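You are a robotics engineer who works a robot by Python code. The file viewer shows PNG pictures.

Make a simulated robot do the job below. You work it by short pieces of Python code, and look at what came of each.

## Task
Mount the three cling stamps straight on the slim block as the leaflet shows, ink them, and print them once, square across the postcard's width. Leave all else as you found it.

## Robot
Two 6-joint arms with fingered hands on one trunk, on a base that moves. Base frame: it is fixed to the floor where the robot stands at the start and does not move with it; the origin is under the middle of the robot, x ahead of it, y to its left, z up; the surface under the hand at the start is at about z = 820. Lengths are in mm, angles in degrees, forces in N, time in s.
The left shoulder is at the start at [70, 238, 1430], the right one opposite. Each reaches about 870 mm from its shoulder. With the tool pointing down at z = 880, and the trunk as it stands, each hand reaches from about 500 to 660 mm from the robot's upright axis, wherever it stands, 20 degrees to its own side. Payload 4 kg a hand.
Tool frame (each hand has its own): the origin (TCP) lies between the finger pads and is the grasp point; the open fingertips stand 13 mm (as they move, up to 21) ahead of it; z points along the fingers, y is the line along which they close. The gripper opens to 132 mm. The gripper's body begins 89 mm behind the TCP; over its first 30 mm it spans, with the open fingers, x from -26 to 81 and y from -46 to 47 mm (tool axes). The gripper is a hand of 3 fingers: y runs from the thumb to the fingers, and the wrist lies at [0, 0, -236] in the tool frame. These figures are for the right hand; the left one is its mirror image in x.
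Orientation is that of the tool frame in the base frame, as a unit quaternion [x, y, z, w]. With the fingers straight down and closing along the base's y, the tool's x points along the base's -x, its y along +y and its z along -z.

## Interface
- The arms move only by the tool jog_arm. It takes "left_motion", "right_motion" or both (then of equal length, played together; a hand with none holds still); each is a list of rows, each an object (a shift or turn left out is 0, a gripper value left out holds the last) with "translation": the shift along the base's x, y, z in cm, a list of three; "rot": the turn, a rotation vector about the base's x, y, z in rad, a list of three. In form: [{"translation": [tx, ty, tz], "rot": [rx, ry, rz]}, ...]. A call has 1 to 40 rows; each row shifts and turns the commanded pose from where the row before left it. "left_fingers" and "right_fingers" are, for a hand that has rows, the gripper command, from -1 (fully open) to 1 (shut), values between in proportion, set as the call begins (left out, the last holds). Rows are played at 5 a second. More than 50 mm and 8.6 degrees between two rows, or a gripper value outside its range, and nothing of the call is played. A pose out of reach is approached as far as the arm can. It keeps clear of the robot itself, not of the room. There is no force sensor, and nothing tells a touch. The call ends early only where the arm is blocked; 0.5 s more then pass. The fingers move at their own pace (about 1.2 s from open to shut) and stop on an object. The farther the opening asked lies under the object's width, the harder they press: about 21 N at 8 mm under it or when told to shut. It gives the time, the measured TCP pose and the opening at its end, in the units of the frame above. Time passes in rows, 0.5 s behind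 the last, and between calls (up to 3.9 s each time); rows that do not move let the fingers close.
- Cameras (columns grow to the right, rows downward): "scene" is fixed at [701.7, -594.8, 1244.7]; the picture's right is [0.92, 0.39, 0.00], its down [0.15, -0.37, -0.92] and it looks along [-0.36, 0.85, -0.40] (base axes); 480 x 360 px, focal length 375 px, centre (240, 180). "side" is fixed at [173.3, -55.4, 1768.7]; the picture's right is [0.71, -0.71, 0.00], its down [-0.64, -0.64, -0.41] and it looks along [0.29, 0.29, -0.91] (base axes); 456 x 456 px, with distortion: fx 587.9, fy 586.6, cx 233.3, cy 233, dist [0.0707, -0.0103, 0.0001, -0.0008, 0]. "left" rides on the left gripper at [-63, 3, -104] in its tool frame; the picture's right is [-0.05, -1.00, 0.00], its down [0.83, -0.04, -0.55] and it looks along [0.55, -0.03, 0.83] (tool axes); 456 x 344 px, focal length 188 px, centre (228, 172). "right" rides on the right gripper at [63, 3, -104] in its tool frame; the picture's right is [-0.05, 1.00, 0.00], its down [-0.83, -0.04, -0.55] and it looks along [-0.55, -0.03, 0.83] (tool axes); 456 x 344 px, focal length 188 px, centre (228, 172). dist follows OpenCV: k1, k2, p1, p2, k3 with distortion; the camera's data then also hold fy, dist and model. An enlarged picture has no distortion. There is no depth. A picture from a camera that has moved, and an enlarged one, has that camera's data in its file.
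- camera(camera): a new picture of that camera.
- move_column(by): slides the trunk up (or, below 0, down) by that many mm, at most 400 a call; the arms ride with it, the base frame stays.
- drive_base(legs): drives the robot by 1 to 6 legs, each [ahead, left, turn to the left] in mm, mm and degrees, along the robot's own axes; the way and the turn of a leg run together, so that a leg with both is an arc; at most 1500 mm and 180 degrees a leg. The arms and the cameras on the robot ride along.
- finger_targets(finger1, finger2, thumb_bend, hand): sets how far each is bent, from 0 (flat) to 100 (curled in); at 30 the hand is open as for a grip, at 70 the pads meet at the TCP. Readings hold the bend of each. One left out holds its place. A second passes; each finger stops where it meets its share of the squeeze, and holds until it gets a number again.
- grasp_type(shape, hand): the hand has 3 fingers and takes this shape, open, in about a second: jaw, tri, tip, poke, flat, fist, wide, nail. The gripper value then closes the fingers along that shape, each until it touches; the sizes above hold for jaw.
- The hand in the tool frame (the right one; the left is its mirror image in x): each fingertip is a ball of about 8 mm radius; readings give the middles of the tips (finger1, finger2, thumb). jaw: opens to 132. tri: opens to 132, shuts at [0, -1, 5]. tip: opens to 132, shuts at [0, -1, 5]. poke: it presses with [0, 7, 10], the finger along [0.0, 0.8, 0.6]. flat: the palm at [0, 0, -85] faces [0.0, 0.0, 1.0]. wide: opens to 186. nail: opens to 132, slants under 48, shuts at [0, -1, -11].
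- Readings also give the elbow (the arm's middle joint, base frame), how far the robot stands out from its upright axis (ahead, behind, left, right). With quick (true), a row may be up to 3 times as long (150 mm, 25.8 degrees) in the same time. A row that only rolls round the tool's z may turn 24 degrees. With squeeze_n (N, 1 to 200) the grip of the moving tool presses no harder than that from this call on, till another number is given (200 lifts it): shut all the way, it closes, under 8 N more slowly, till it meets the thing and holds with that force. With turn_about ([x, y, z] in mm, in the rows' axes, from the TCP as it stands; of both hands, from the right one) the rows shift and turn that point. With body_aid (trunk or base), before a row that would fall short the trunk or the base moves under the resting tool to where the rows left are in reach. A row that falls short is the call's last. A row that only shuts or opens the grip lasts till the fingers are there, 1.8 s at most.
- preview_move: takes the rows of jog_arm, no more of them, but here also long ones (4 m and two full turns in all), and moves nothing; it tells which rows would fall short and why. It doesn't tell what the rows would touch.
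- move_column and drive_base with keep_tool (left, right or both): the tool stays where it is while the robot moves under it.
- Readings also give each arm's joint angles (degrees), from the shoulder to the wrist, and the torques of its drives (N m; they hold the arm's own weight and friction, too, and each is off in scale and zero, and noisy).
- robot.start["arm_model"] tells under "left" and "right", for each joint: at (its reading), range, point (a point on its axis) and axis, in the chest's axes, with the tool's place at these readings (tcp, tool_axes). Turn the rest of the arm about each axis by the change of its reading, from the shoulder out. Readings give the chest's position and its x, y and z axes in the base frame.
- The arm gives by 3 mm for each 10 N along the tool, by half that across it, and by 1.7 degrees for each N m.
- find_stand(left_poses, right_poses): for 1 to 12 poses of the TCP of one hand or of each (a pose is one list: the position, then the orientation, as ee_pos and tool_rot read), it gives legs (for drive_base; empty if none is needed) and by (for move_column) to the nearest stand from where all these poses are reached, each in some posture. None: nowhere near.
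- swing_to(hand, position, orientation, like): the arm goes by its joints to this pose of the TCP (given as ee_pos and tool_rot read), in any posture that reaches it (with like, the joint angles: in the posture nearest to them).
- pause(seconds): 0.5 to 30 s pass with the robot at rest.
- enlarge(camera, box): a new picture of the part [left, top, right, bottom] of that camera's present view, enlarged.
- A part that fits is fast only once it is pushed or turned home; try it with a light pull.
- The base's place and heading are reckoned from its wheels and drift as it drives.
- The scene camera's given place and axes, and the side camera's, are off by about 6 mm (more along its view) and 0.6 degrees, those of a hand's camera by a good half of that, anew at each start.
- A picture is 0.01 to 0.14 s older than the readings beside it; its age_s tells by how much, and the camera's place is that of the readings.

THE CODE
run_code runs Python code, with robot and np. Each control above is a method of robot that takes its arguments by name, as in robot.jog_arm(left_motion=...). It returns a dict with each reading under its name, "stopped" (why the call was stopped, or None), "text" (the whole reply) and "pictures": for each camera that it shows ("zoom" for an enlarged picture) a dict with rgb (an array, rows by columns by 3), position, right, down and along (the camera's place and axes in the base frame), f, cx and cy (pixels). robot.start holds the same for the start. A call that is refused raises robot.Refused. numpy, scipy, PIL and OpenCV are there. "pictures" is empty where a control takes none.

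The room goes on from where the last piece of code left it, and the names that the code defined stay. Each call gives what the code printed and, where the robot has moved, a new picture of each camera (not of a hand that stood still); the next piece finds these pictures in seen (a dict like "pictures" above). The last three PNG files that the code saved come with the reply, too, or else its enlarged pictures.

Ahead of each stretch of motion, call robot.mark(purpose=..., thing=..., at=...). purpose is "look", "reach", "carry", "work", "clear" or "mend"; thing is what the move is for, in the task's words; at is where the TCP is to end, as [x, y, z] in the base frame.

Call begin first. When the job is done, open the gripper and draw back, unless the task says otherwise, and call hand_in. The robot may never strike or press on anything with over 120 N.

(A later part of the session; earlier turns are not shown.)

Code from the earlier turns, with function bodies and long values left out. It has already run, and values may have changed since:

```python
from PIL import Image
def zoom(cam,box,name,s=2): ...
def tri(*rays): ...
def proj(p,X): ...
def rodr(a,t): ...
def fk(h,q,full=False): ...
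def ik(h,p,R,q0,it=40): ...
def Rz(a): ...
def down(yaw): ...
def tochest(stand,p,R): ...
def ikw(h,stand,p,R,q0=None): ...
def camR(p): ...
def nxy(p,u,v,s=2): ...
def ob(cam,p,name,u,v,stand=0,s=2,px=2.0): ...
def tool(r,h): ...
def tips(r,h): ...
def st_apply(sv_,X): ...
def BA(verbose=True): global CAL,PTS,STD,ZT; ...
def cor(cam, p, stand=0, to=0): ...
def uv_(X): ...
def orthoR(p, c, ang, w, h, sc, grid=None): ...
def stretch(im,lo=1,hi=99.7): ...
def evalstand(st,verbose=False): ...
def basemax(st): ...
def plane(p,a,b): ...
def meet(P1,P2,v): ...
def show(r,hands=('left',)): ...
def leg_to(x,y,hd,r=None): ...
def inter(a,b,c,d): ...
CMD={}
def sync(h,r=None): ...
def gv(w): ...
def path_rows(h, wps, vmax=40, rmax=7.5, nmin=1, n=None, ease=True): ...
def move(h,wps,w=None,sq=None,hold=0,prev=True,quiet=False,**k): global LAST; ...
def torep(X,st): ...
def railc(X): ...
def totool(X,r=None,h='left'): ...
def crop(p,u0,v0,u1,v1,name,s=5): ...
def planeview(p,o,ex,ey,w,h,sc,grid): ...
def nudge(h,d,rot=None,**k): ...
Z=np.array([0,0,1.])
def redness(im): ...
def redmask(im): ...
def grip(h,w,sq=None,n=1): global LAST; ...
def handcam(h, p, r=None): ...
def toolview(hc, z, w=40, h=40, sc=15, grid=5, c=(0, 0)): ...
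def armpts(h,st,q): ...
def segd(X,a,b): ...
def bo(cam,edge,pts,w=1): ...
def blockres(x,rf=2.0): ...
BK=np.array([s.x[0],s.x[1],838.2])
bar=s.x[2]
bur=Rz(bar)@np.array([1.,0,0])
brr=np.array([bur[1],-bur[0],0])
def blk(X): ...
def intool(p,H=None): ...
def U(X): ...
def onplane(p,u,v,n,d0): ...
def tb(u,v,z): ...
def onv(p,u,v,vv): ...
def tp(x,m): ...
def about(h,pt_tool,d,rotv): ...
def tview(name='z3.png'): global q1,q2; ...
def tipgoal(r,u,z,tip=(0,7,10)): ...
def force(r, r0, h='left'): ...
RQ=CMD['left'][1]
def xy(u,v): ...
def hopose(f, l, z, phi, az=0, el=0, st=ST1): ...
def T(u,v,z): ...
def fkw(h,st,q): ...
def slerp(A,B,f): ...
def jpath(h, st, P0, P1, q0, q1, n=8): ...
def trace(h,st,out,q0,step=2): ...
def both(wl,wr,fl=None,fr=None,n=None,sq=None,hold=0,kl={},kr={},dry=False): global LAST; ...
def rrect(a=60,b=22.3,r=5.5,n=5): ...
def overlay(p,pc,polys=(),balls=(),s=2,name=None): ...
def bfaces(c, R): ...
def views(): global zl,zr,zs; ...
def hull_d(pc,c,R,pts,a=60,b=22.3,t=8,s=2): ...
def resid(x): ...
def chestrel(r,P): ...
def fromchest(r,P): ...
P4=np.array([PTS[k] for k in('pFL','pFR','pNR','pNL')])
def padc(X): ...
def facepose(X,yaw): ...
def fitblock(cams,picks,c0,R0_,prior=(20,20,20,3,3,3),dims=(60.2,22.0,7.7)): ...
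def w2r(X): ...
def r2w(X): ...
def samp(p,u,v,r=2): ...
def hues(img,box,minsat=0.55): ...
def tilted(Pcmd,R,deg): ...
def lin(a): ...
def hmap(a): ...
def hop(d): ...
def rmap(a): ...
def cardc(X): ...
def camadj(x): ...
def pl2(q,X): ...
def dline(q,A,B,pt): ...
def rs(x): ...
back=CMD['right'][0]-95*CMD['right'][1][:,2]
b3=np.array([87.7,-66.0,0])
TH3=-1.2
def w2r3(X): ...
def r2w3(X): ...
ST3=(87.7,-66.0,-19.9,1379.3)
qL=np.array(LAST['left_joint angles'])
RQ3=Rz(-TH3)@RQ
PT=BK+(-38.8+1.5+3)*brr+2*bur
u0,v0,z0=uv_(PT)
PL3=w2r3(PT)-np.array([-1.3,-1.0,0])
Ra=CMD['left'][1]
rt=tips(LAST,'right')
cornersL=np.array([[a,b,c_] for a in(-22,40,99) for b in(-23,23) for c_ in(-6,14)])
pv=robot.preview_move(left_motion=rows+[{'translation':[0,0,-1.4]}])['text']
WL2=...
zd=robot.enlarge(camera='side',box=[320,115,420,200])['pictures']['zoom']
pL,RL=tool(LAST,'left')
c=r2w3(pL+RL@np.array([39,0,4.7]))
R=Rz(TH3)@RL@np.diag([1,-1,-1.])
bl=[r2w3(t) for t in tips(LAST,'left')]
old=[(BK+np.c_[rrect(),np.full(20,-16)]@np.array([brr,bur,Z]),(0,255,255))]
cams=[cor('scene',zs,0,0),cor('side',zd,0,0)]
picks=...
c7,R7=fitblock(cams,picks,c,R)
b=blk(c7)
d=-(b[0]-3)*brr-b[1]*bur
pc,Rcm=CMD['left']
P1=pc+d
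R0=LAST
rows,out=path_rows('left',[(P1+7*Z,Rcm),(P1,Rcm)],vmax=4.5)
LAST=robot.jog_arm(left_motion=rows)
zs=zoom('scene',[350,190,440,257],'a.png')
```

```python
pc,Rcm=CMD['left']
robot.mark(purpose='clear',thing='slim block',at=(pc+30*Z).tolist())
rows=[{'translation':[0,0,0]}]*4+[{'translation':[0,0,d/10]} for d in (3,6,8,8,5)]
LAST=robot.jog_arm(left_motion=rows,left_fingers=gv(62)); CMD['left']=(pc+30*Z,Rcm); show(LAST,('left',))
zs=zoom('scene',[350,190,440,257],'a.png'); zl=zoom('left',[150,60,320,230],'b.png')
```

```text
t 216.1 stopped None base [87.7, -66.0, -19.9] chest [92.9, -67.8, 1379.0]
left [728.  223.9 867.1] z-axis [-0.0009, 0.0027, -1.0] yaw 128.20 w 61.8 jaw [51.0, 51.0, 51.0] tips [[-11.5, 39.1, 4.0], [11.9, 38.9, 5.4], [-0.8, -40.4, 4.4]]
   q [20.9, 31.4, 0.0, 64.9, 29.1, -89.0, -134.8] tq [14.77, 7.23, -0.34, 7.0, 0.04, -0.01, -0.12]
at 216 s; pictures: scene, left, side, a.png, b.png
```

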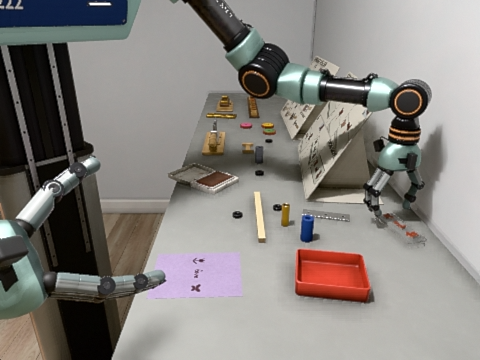

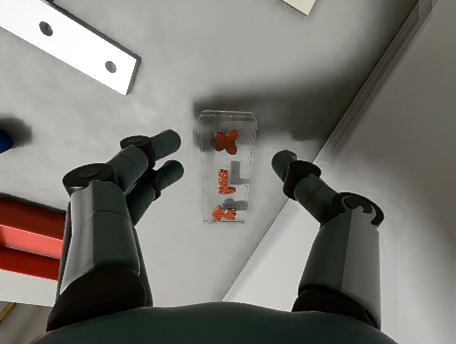

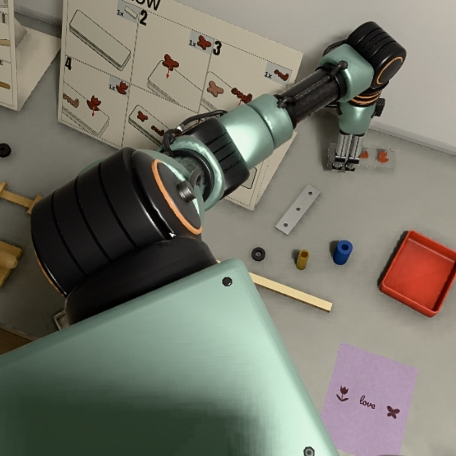

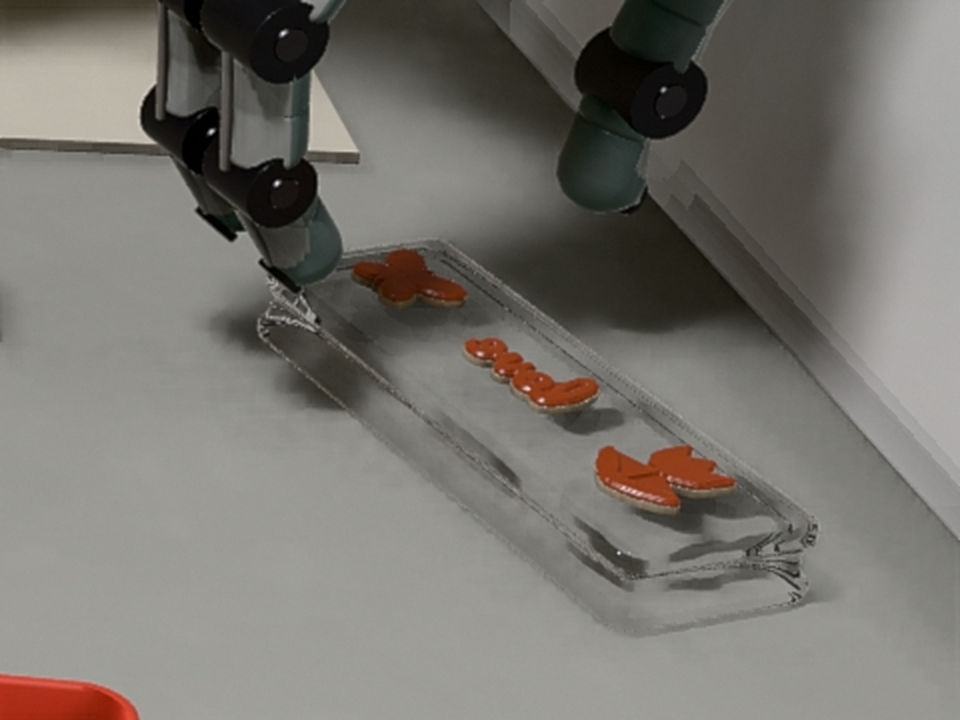

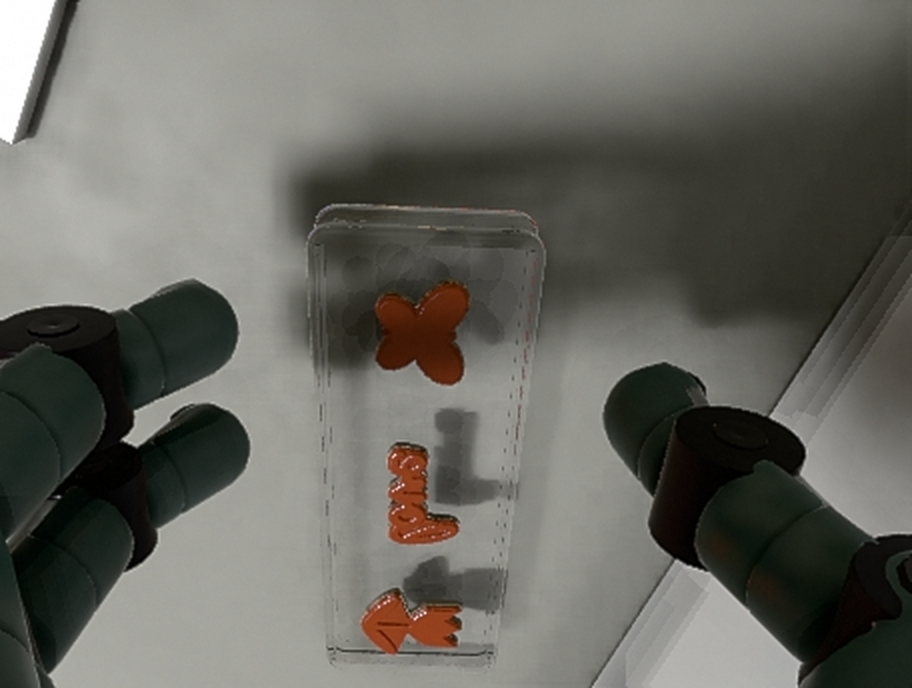

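```python
pc,Rcm=CMD['left']; u1,v1,z1=uv_(pc); qL=np.array(LAST['left_joint angles'])
END=(T(560,-190,965),slerp(Rcm,Ra,0.35))
W=[(T(u1-8,v1-42,z1+14),Rcm),(T(u1-70,v1-85,z1+50),slerp(Rcm,Ra,0.1)),END]
rows,out=path_rows('left',W,vmax=26,rmax=5.5); trace('left',ST3,out,qL,2)
assert 'every row is in reach' in robot.preview_move(left_motion=rows)['text']
k=next(i for i,(p,R) in enumerate(out) if uv_(p)[0]<u1-35); print(k,len(rows))
robot.mark(purpose='clear',thing='slim block',at=END[0].tolist())
robot.jog_arm(left_motion=rows[:k]); LAST=robot.jog_arm(left_motion=rows[k:],left_fingers=-1); CMD['left']=out[-1]; show(LAST,('left','right'))
zs=robot.enlarge(camera='scene',box=[360,195,440,255])['pictures']['zoom']; zd=robot.enlarge(camera='side',box=[320,120,400,190])['pictures']['zoom']
zlf=zoom('side',[185,110,270,200],'b.png')
Image.fromarray(np.vstack([orthoR(cor('side',zd,0,0),BK+[0,0,3],bar,150,70,6,10),orthoR(cor('scene',zs,0,0),BK+[0,0,3],bar,150,70,6,10)])).save('a.png')
```

```text
0 tcp [758. -78. 866.] wr [ 758.  -78. 1102.] cam [738. -18. 970.] el [ 477.   64. 1136.] tilt 0 [  22.   31.    0.   64.   29.  -89. -135.] 0.0 26
2 tcp [ 755. -104.  874.] wr [ 755. -104. 1110.] cam [736. -44. 978.] el [ 477.   46. 1134.] tilt 0 [  24.   28.    0.   64.   26.  -90. -134.] 0.0 25
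4 tcp [ 734. -139.  892.] wr [ 741. -129. 1128.] cam [718. -75. 994.] el [ 471.   36. 1129.] tilt 3 [  24.   26.    0.   69.   27.  -95. -131.] 0.0 20
6 tcp [ 693. -160.  913.] wr [ 714. -134. 1147.] cam [ 684.  -89. 1011.] el [ 457.   50. 1119.] tilt 8 [  19.   26.    0.   79.   34. -100. -126.] 0.0 15
8 tcp [ 654. -176.  932.] wr [ 692. -127. 1159.] cam [ 652.  -95. 1022.] el [ 448.   70. 1115.] tilt 15 [  15.   28.    0.   87.   44. -101. -122.] 0.0 14
10 tcp [ 610. -186.  949.] wr [ 667. -114. 1166.] cam [ 617.  -96. 1030.] el [ 437.   97. 1114.] tilt 23 [  10.   31.    0.   95.   54. -100. -117.] 0.0 15
12 tcp [ 569. -190.  962.] wr [ 642.  -99. 1168.] cam [ 582.  -93. 1034.] el [ 426.  127. 1116.] tilt 30 [   4.   34.    0.  102.   64.  -97. -114.] 0.0 18
13 tcp [ 560. -190.  965.] wr [ 637.  -96. 1167.] cam [ 575.  -91. 1035.] el [ 424.  134. 1117.] tilt 31 [   3.   34.    0.  103.   66.  -96. -113.] 0.0 19
min margin 13.51093501444683
5 13
t 219.7 stopped None base [87.7, -66.0, -19.9] chest [93.2, -69.3, 1378.2]
left [590.9  43.8 964. ] z-axis [-0.1425, -0.4918, -0.8589] yaw 119.89 w 131.4 jaw [30.0, 30.0, 30.0] tips [[-11.5, 74.1, 4.4], [12.2, 74.2, 5.1], [0.4, -74.7, 4.2]]
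   q [2.7, 34.5, 0.0, 103.6, 66.0, -96.0, -112.7] tq [10.68, 6.35, -0.26, 6.43, 0.48, 0.11, -0.09]
right [ 445.6 -304.1 1039.9] z-axis [0.3593, 0.9331, 0.0151] yaw -110.19 w 131.6 jaw [29.0, 30.0, 31.0] tips [[12.3, 74.2, 5.5], [-12.2, 74.2, 6.5], [-0.1, -75.0, 4.0]]
   q [-1.4, 16.8, 0.0, 90.4, 107.8, -88.5, 44.0] tq [6.46, 3.08, -0.6, 5.69, 0.85, -0.13, -0.06]
at 220 s; pictures: scene, left, side, b.png, a.png
```

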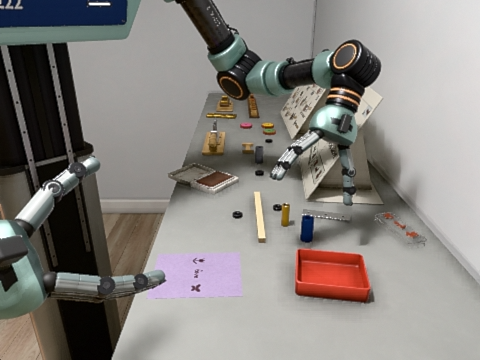

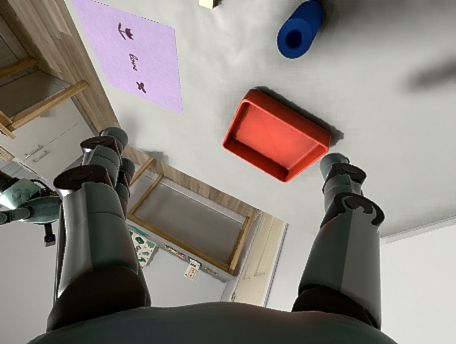

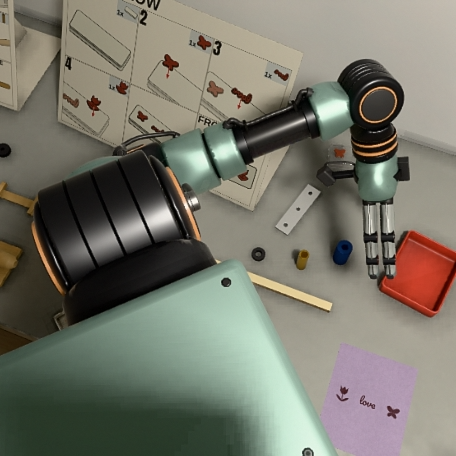

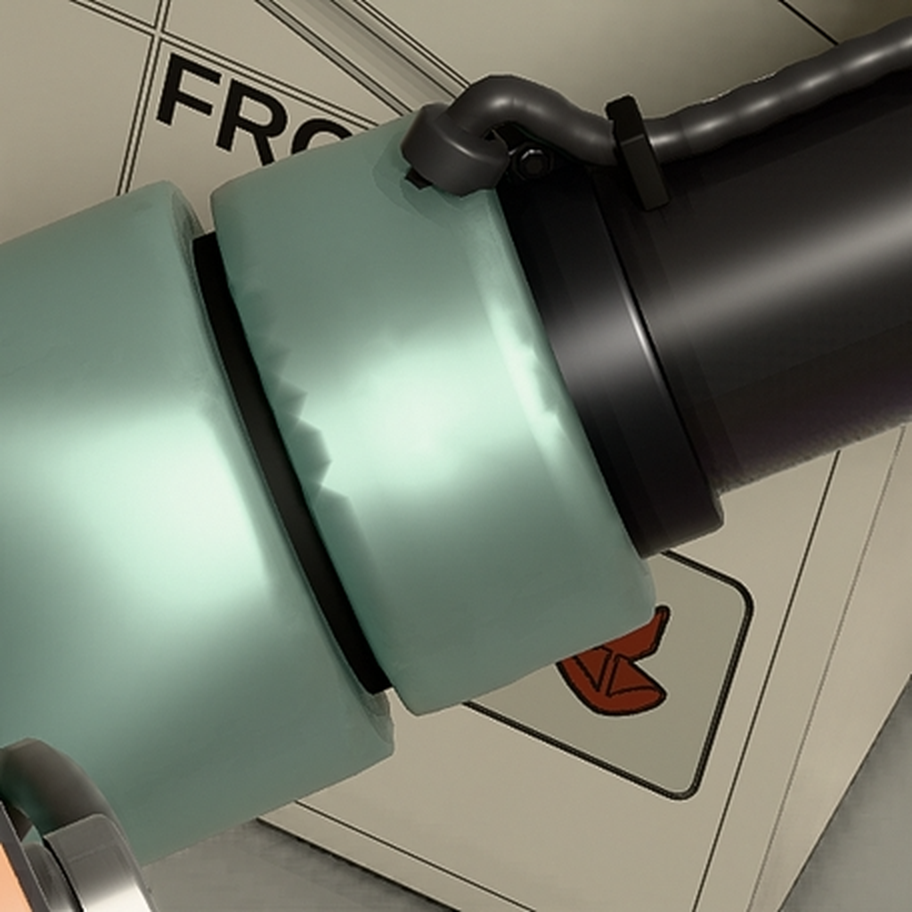

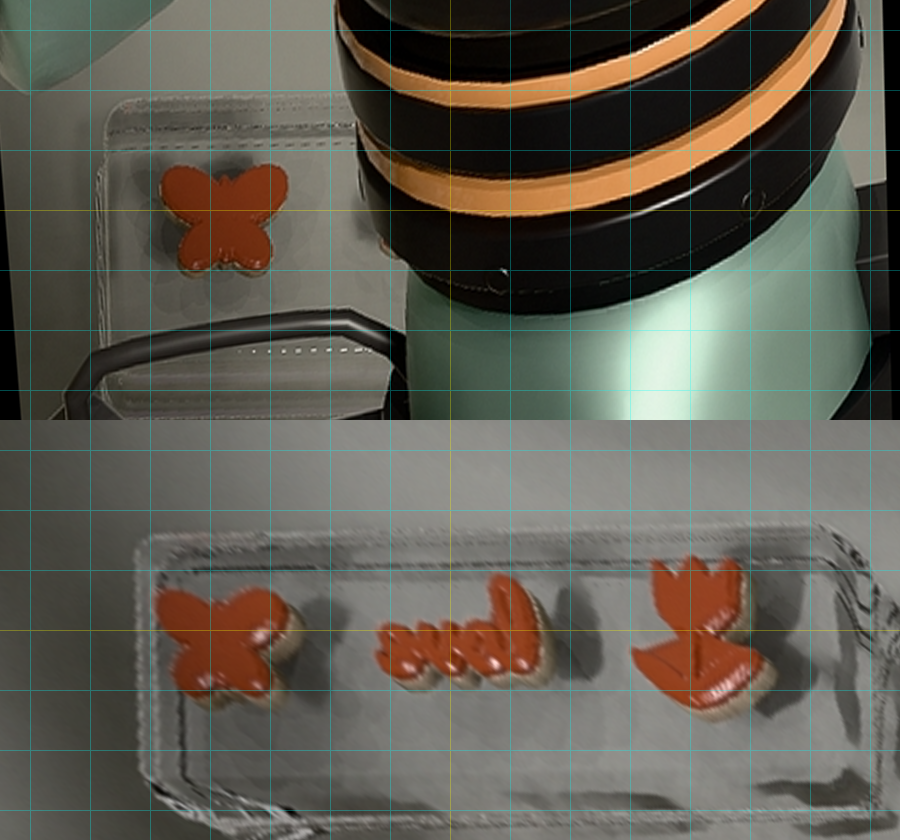

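```python
s0=robot.start['pictures']; sN=robot.camera(camera='scene')['pictures']['scene']; dN=robot.camera(camera='side')['pictures']['side']
Image.fromarray(np.hstack([s0['scene']['rgb'],sN['rgb']])).resize((1920,720),Image.LANCZOS).save('a.png')
Image.fromarray(np.hstack([s0['side']['rgb'],dN['rgb']])).resize((1824,912),Image.LANCZOS).save('b.png')
zq=robot.enlarge(camera='scene',box=[160,150,244,213])['pictures']['zoom']; overlay(zq,cor('scene',zq,0,0),[(P4,(0,255,0))],name='c.png')
```

```text
at 220 s; pictures: a.png, b.png, c.png
```

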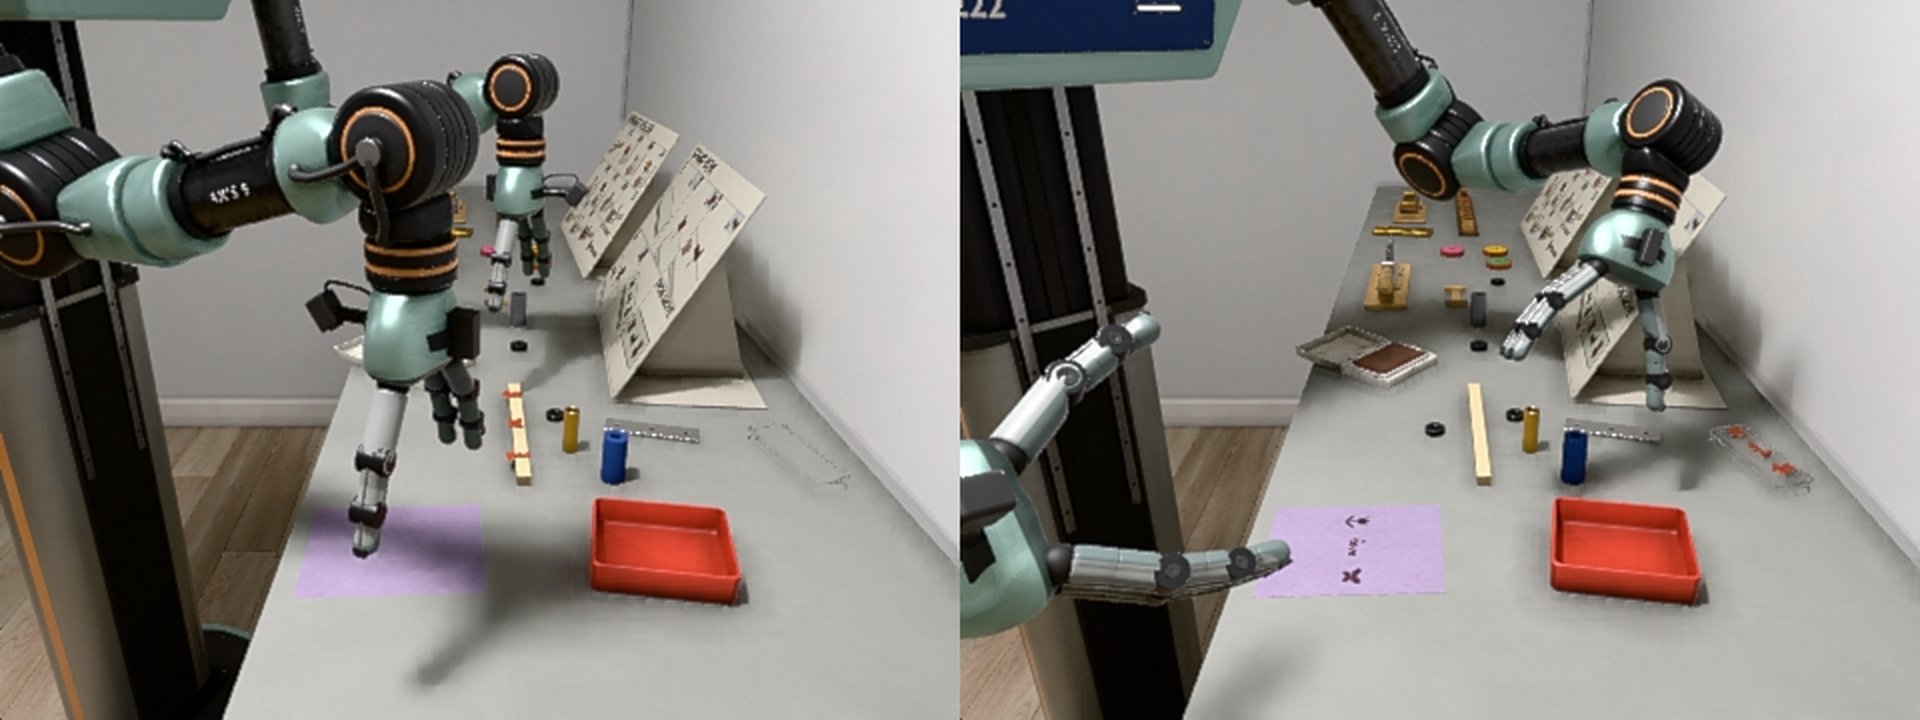

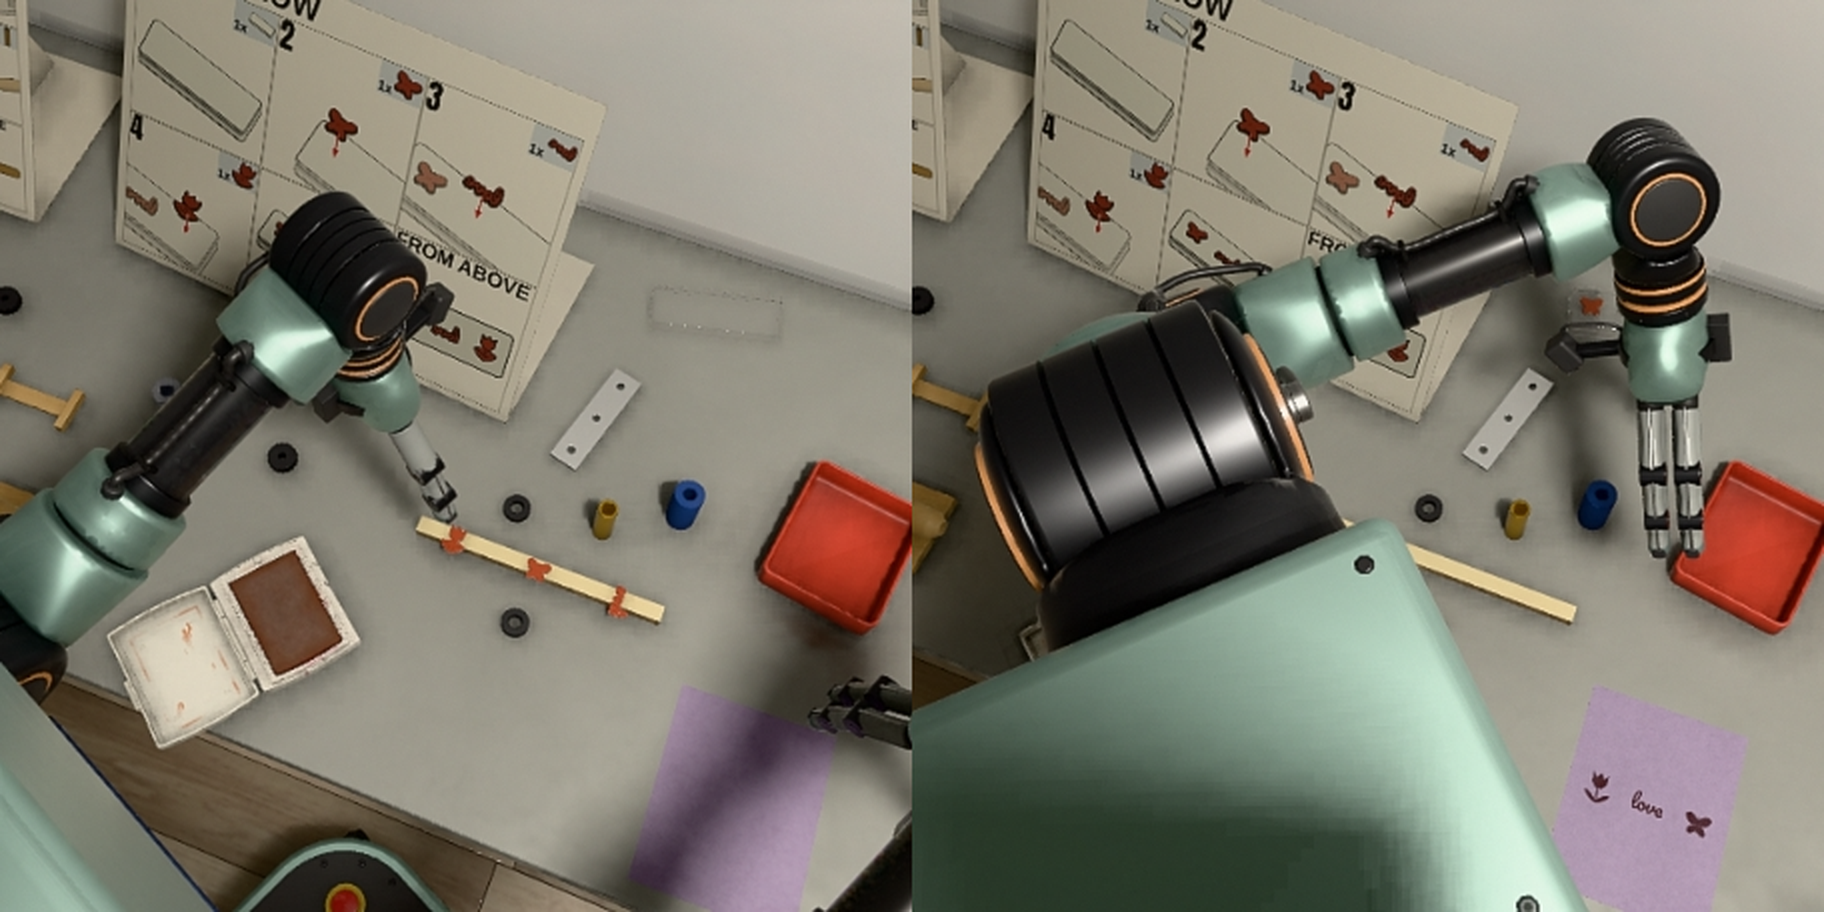

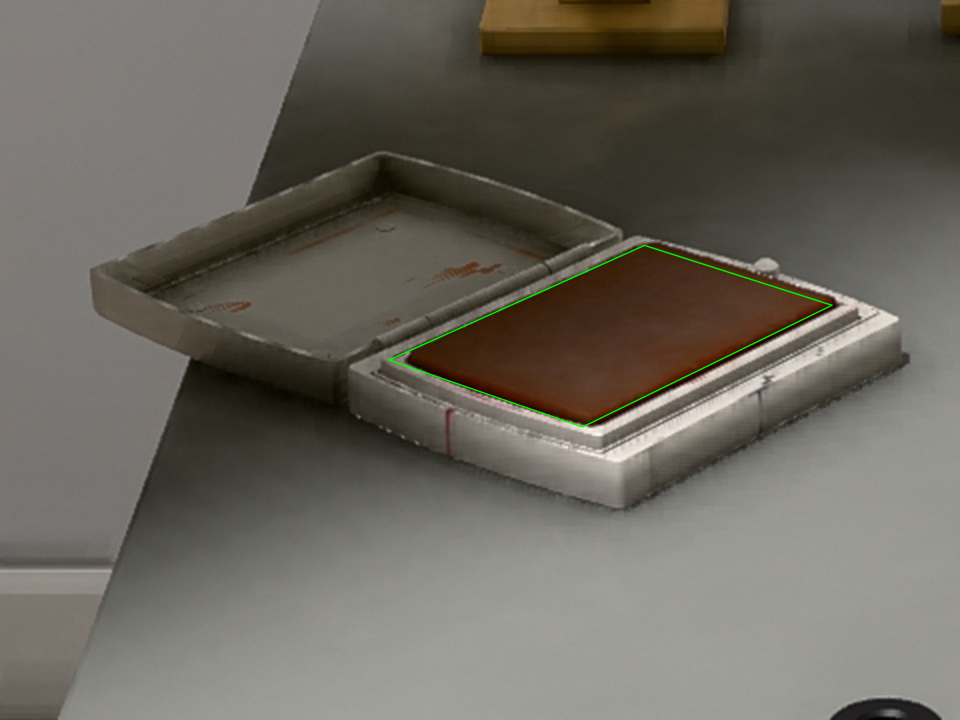

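Request:
hand_in()

```text
Handed in.
```

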